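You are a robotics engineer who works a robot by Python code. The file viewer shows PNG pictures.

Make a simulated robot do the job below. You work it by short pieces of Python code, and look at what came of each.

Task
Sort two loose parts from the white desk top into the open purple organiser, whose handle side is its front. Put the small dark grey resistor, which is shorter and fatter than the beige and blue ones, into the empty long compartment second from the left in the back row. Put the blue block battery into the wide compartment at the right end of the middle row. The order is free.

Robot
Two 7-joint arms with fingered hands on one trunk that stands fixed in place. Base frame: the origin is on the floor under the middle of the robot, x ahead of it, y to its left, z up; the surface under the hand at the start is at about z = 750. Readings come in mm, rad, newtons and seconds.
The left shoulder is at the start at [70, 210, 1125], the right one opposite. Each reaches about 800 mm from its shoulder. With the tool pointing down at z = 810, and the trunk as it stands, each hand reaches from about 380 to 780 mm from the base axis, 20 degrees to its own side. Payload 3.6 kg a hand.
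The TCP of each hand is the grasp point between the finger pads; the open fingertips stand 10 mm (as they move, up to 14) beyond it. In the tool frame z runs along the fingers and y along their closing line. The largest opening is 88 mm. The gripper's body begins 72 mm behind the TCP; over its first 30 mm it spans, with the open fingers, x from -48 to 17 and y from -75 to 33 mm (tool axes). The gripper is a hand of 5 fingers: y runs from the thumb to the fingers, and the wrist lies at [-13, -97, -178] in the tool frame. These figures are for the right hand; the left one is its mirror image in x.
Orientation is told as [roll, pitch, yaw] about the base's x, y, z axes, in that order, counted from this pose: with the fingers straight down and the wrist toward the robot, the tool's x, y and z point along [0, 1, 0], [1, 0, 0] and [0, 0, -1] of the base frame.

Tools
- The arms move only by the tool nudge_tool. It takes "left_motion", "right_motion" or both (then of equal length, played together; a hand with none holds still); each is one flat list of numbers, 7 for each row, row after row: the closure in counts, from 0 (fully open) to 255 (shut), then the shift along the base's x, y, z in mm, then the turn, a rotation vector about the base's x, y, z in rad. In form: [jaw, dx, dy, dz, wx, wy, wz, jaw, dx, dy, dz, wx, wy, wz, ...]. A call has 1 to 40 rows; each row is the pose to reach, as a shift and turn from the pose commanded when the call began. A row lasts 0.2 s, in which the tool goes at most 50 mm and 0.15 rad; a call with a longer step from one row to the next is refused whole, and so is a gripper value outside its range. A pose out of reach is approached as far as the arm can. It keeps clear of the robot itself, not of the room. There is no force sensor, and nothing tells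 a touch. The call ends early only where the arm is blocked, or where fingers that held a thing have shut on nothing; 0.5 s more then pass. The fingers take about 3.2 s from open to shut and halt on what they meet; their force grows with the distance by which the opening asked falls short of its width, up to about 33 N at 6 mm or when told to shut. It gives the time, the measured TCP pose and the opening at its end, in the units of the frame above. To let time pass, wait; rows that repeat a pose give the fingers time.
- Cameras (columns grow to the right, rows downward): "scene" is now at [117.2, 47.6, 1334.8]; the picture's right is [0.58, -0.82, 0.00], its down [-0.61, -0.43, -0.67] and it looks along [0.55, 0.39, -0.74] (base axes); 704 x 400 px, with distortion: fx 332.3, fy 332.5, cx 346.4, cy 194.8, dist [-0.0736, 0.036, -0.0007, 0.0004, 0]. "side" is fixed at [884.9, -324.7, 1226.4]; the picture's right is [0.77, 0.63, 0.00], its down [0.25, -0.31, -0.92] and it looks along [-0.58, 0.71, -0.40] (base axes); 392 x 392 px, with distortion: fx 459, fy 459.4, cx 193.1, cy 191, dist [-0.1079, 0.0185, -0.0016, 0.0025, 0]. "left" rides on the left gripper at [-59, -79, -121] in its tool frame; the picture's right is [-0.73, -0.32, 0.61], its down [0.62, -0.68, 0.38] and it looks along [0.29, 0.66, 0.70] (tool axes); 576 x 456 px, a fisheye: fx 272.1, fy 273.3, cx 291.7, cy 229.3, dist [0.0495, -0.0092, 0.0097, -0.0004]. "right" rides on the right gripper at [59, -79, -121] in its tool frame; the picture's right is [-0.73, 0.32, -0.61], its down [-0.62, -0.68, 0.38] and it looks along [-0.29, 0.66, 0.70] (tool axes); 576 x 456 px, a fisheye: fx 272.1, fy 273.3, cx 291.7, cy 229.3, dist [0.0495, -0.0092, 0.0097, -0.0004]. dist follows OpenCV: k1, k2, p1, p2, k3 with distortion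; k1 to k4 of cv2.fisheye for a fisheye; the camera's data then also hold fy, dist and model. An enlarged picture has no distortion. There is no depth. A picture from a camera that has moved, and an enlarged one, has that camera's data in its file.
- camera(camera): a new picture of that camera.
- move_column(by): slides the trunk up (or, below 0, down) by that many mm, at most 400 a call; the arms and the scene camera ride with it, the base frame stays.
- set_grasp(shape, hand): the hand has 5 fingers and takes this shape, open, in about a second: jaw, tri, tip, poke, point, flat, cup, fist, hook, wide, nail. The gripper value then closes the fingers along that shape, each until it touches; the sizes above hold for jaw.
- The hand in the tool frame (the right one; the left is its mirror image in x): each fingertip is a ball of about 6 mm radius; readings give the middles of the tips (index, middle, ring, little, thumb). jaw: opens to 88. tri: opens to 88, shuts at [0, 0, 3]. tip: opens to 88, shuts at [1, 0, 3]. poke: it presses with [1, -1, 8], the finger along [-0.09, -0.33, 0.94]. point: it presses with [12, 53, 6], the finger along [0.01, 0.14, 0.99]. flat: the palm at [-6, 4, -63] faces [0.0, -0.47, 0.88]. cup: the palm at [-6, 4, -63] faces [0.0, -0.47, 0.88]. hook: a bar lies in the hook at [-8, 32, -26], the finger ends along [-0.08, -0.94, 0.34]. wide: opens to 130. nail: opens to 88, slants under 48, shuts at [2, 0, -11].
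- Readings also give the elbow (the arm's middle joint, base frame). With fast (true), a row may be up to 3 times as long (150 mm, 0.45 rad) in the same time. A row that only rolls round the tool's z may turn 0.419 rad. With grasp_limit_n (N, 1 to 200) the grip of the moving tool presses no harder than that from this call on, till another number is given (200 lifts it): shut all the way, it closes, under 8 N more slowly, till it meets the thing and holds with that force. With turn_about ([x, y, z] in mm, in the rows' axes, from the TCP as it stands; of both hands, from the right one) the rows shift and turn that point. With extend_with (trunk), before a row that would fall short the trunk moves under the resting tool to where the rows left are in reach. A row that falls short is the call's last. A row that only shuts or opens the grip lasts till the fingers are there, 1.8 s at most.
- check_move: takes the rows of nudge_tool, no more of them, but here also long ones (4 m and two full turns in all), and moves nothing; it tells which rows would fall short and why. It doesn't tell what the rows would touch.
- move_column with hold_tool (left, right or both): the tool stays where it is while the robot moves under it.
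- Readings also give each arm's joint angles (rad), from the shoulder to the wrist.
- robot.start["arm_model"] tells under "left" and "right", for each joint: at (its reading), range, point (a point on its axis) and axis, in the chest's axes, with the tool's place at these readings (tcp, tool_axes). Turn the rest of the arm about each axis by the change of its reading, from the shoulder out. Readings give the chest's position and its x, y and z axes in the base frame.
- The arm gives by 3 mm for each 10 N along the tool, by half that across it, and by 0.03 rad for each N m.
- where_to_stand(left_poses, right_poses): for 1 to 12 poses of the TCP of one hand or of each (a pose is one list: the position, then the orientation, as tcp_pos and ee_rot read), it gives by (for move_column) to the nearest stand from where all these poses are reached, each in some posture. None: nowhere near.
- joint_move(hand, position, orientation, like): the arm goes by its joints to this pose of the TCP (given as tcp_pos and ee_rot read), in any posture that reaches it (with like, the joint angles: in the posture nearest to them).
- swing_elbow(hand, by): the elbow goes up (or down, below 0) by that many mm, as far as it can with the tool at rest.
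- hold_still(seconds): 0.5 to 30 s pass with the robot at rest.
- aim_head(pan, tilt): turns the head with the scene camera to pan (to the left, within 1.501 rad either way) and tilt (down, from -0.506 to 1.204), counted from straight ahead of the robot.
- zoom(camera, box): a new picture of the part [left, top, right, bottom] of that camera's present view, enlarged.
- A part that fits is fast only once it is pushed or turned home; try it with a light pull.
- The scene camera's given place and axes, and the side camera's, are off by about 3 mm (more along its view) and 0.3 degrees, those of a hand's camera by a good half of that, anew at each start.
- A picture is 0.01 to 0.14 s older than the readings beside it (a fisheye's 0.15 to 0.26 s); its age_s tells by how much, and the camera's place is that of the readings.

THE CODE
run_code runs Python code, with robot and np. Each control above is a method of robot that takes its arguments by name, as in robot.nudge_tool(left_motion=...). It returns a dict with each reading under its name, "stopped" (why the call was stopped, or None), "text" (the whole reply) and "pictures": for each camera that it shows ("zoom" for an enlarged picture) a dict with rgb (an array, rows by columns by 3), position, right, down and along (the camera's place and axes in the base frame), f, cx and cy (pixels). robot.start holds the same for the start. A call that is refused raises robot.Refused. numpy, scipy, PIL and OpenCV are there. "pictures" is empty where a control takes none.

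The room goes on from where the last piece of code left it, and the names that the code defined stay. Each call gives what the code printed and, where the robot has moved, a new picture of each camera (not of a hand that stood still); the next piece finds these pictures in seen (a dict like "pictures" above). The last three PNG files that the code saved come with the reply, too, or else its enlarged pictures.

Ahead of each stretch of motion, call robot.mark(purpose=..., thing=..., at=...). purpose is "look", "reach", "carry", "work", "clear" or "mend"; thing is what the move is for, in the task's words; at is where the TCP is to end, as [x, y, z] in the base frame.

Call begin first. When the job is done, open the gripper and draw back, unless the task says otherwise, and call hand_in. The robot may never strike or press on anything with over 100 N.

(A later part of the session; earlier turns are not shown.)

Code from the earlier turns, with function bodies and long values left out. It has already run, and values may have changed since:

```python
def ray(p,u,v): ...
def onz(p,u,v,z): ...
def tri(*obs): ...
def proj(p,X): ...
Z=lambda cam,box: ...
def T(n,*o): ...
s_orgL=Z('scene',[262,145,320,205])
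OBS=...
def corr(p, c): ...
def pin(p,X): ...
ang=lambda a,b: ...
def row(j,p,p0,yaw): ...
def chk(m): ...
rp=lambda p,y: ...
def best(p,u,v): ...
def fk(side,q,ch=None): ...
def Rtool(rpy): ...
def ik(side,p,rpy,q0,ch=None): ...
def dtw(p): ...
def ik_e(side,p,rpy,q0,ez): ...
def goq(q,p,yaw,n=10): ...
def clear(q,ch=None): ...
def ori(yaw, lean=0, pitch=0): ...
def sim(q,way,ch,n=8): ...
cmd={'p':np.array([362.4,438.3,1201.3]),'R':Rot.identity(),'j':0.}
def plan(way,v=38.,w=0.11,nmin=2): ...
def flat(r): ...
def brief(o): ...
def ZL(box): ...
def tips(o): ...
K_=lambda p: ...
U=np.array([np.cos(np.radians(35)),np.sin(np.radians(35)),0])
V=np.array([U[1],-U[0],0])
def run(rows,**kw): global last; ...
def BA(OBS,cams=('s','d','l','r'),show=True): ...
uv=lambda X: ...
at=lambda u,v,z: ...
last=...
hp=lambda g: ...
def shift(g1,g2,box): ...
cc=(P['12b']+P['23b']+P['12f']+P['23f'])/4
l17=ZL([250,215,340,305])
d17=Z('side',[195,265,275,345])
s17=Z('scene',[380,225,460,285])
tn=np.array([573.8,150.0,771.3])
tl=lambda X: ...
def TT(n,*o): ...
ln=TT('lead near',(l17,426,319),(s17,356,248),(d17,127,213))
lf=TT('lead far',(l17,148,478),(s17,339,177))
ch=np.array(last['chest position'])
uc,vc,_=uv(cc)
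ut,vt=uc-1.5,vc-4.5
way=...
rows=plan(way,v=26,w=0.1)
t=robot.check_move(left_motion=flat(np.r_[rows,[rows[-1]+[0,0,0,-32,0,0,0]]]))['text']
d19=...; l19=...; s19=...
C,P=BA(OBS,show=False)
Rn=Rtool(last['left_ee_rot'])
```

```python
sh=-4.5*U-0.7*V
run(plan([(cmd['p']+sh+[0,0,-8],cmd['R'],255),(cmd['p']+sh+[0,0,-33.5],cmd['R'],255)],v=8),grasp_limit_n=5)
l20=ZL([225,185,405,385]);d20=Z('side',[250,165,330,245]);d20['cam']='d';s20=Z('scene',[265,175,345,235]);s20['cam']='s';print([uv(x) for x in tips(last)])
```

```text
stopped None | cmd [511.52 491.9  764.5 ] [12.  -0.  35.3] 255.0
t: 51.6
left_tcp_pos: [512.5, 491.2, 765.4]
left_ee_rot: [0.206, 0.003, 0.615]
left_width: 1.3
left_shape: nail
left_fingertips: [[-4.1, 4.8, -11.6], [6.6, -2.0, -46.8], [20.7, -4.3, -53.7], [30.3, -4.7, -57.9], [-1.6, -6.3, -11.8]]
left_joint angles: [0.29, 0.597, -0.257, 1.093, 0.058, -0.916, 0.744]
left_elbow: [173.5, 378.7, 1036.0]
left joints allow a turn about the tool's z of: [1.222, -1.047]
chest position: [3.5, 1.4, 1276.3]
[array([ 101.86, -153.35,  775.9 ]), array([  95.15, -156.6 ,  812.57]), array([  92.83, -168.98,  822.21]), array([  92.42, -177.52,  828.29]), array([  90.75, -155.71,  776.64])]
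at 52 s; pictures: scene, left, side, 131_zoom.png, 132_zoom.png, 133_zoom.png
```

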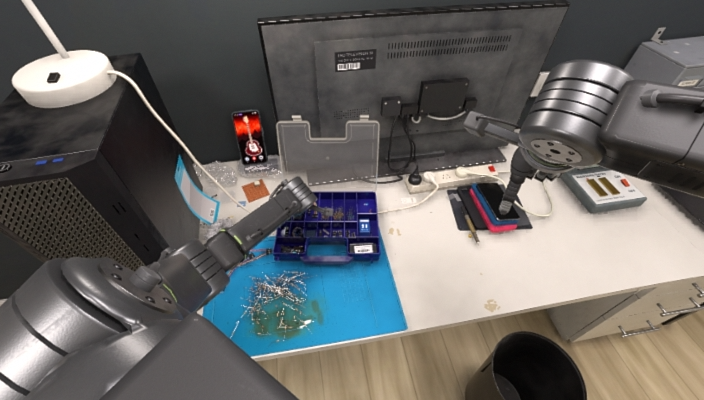

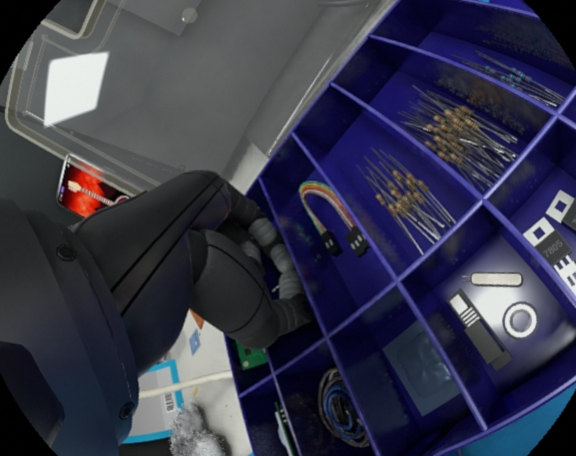

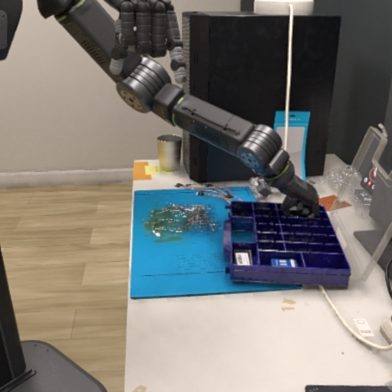

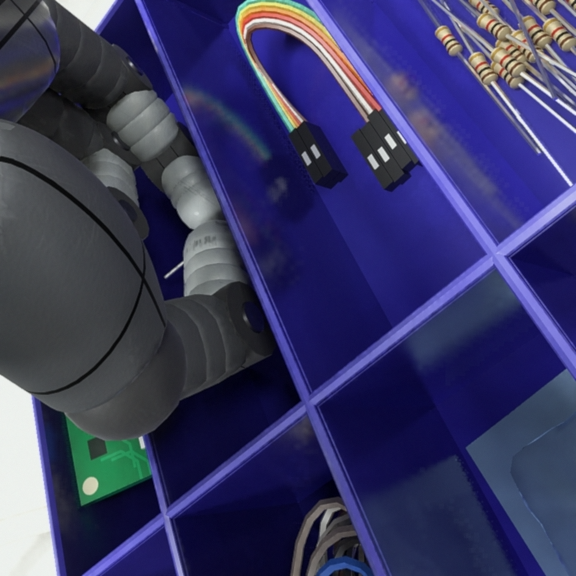

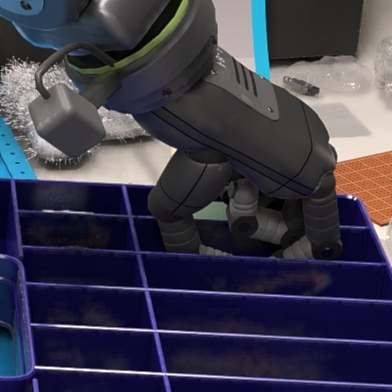

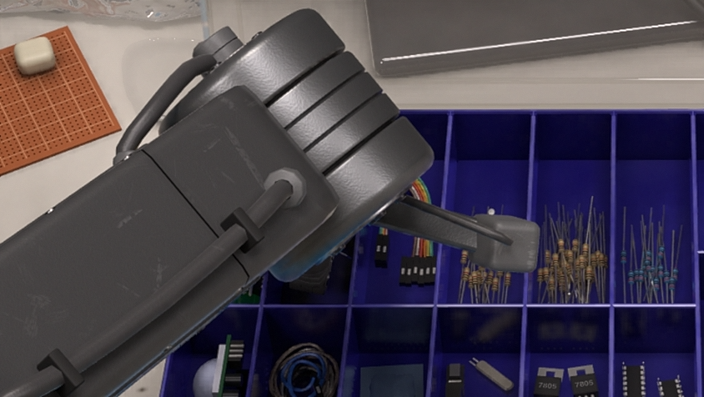

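```python
robot.mark(purpose='clear',thing='small dark grey resistor',at=[470,330,900])
run([[214,0,0,0,0,0,0]])
l21=ZL([235,215,345,325]);d21=Z('side',[250,165,330,245])
```

```text
stopped None | cmd [511.52 491.9  764.5 ] [12.  -0.  35.3] 214.0
t: 53.0
left_tcp_pos: [512.5, 491.2, 765.2]
left_ee_rot: [0.206, 0.003, 0.615]
left_width: 14.9
left_shape: nail
left_fingertips: [[-1.8, 13.0, -11.1], [6.3, -4.1, -39.7], [21.0, -6.6, -47.5], [30.7, -5.8, -53.5], [-1.7, -14.1, -11.4]]
left_joint angles: [0.29, 0.597, -0.257, 1.091, 0.058, -0.916, 0.744]
left_elbow: [170.3, 378.3, 1037.9]
left joints allow a turn about the tool's z of: [1.222, -1.047]
chest position: [3.5, 1.4, 1276.3]
at 53 s; pictures: scene, left, side, 136_zoom.png, 137_zoom.png
```

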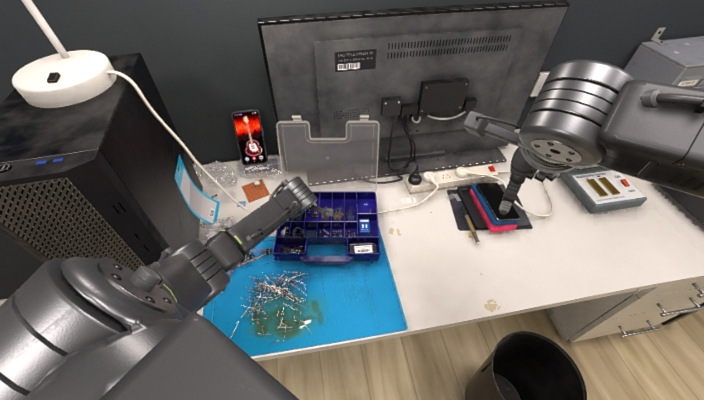

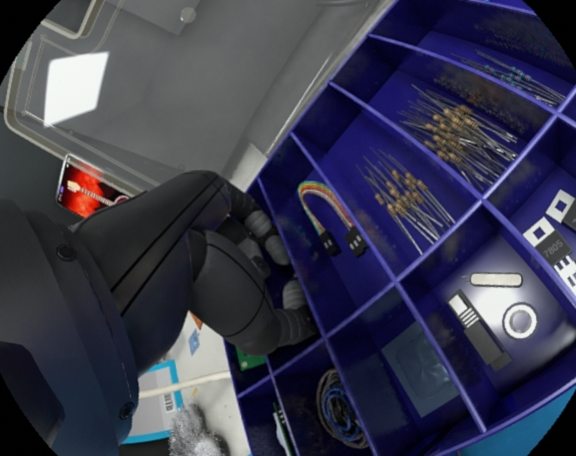

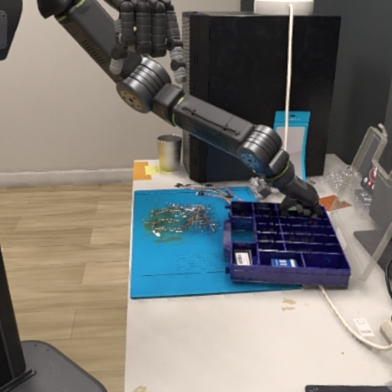

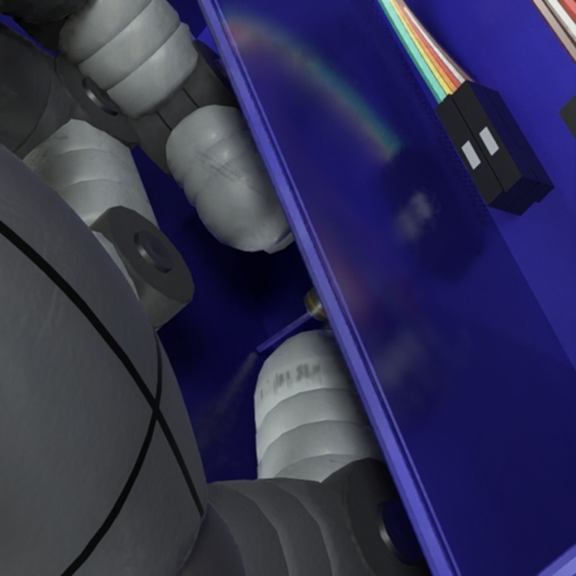

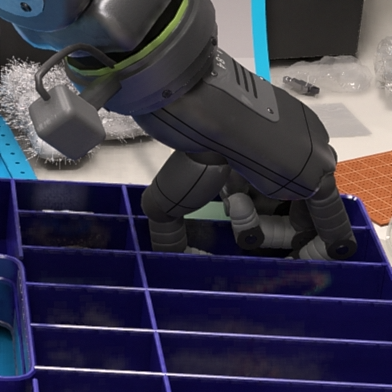

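```python
p_=cmd['p'].copy()
way=[(p_+[0,0,22],cmd['R'],214),(p_+[0,0,48],cmd['R'],214),([500,430,855],ori(27,9),175),([470,300,872],ori(10,3),80),([455,205,875],ori(0,0),0)]
sim(np.array(last['left_joint angles']),[(str(i),w[0],w[1]) for i,w in enumerate(way)],np.array(last['chest position']))
rows=plan(way,v=26,w=0.1);print(rows[:6])
print(len(rows),robot.check_move(left_motion=flat(rows))['text'])
```

```text
0         [ 0.27  0.63 -0.24  1.17  0.08 -0.98  0.73] [ 166.31  383.93 1040.6 ] min clear 143 end 143 err 0.0
1         [ 0.25  0.66 -0.22  1.27  0.11 -1.06  0.72] [ 160.41  393.34 1045.48] min clear 135 end 135 err 0.0
2         [ 0.13  0.71 -0.21  1.61  0.2  -1.18  0.7 ] [ 130.32  406.31 1046.48] min clear 131 end 131 err 0.0
3         [ 0.02  0.69 -0.29  1.94  0.24 -1.21  0.66] [ 104.14  398.54 1035.03] min clear 134 end 156 err 0.0
4         [ 0.05  0.59 -0.43  2.04  0.2  -1.25  0.63] [ 111.25  370.49 1016.53] min clear 159 end 187 err 0.0
[[214.     0.     0.     8.44   0.     0.     0.  ]
 [214.     0.     0.    25.43   0.     0.     0.  ]
 [213.91  -0.03  -0.14  50.    -0.    -0.    -0.  ]
 [205.83  -2.39 -13.32  68.04  -0.01  -0.01  -0.03]
 [189.85  -7.08 -38.91  82.55  -0.03  -0.02  -0.09]
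 [173.4  -12.01 -64.28  91.09  -0.05  -0.03  -0.15]]
16 every row is in reach
left fingertips at the last pose, as now bent (base frame): [[469.0, 202.0, 886.0], [452.0, 211.0, 915.0], [450.0, 225.0, 923.0], [450.0, 235.0, 928.0], [442.0, 202.0, 887.0]]
at 53 s; pictures: scene, side
```

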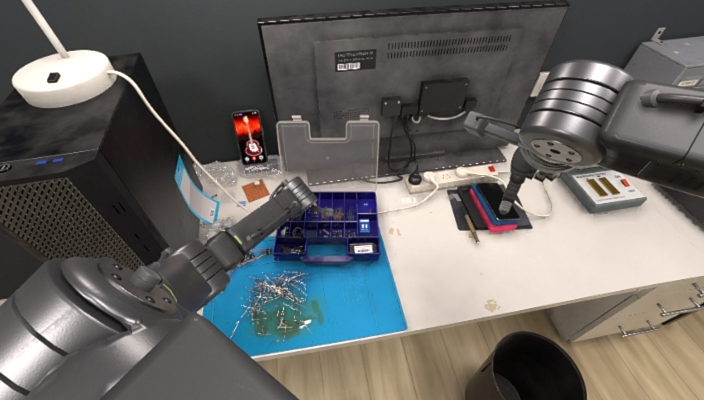

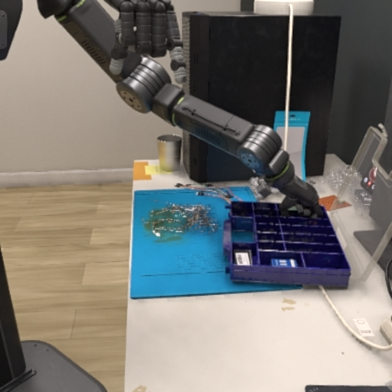

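```python
robot.mark(purpose='clear',thing='small dark grey resistor',at=[455,205,875])
rows2=np.r_[[[214,0,0,z,0,0,0] for z in (6,19,37,56)],[[207,-2,-11,73,*rows[3,4:]*0.85]],rows[4:]]
rows2[5,3]=85
run(rows2)
f1=Z('scene',[262,180,392,270]);f2=Z('scene',[270,185,335,228]);f3=Z('right',[15,160,95,240])
for p,c_ in ((f1,'s'),(f2,'s')): p['cam']=c_
print({n:pin(K_(f1),P[n]) for n in ('12b','23b','12f','23f','A','B','C','D','diode','diodetip')})
```

```text
stopped None | cmd [455. 205. 875.] [-0.  0. -0.] -0.0
t: 57.0
left_tcp_pos: [456.6, 205.0, 875.8]
left_ee_rot: [0.002, 0.0, 0.003]
left_width: 77.7
left_shape: nail
left_fingertips: [[0.3, 48.4, 2.1], [7.1, -3.5, -40.1], [21.3, -6.5, -46.8], [30.4, -7.7, -52.1], [0.0, -50.0, 0.6]]
left_joint angles: [0.059, 0.593, -0.438, 2.044, 0.192, -1.258, 0.644]
left_elbow: [110.7, 373.6, 1016.7]
left joints allow a turn about the tool's z of: [3.84, -0.175]
chest position: [3.3, 2.2, 1275.6]
{'12b': array([213.83,  54.13]), '23b': array([268.3 ,  53.98]), '12f': array([195.68, 181.41]), '23f': array([254.38, 181.17]), 'A': array([485.23, 146.  ]), 'B': array([569.88, 145.14]), 'C': array([486.67, 249.93]), 'D': array([577.85, 250.39]), 'diode': array([542.81, 229.22]), 'diodetip': array([538.6, 193.9])}
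at 57 s; pictures: scene, left, side, 142_zoom.png, 143_zoom.png, 144_zoom.png
```

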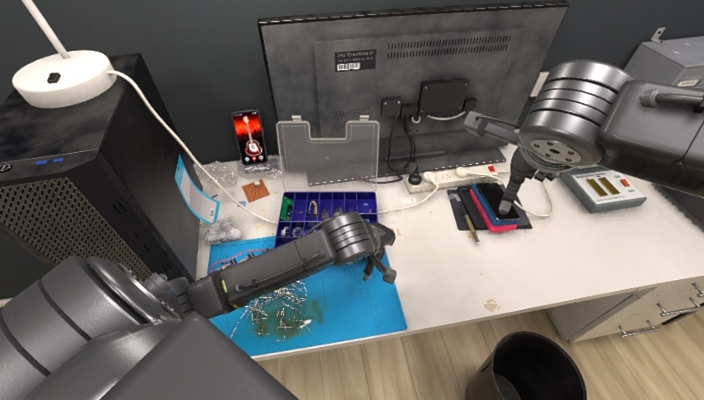

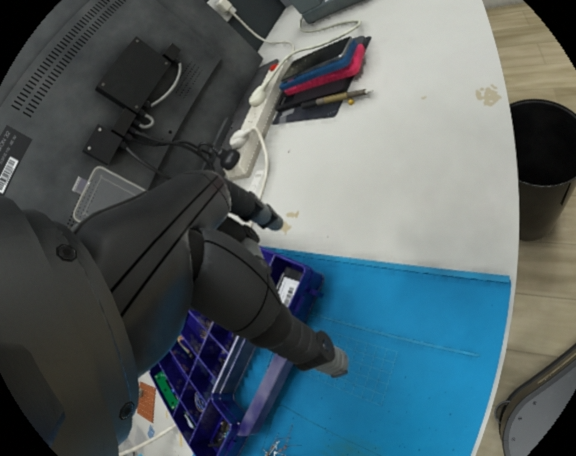

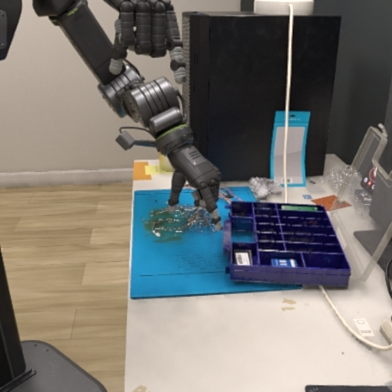

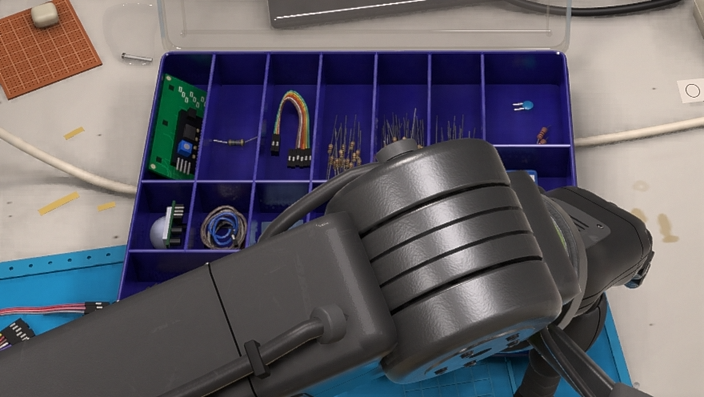

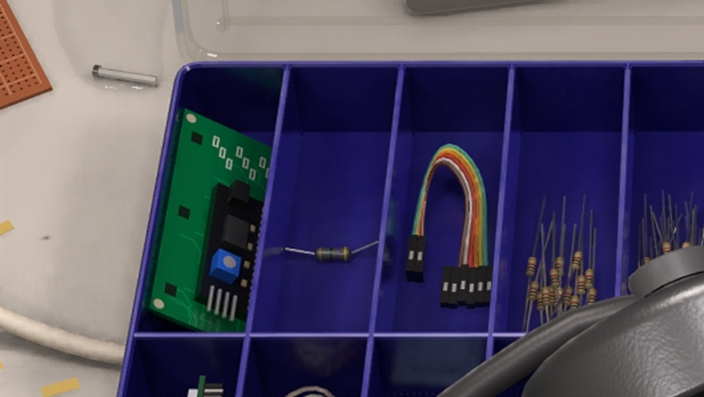

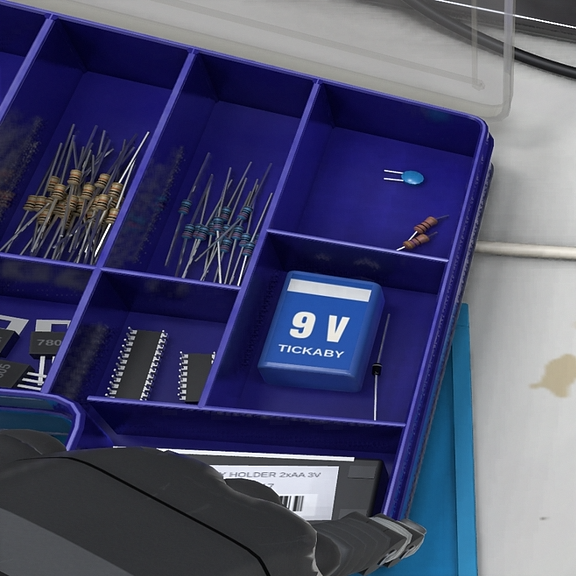

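Request:
hand_in()

```text
Handed in.
```

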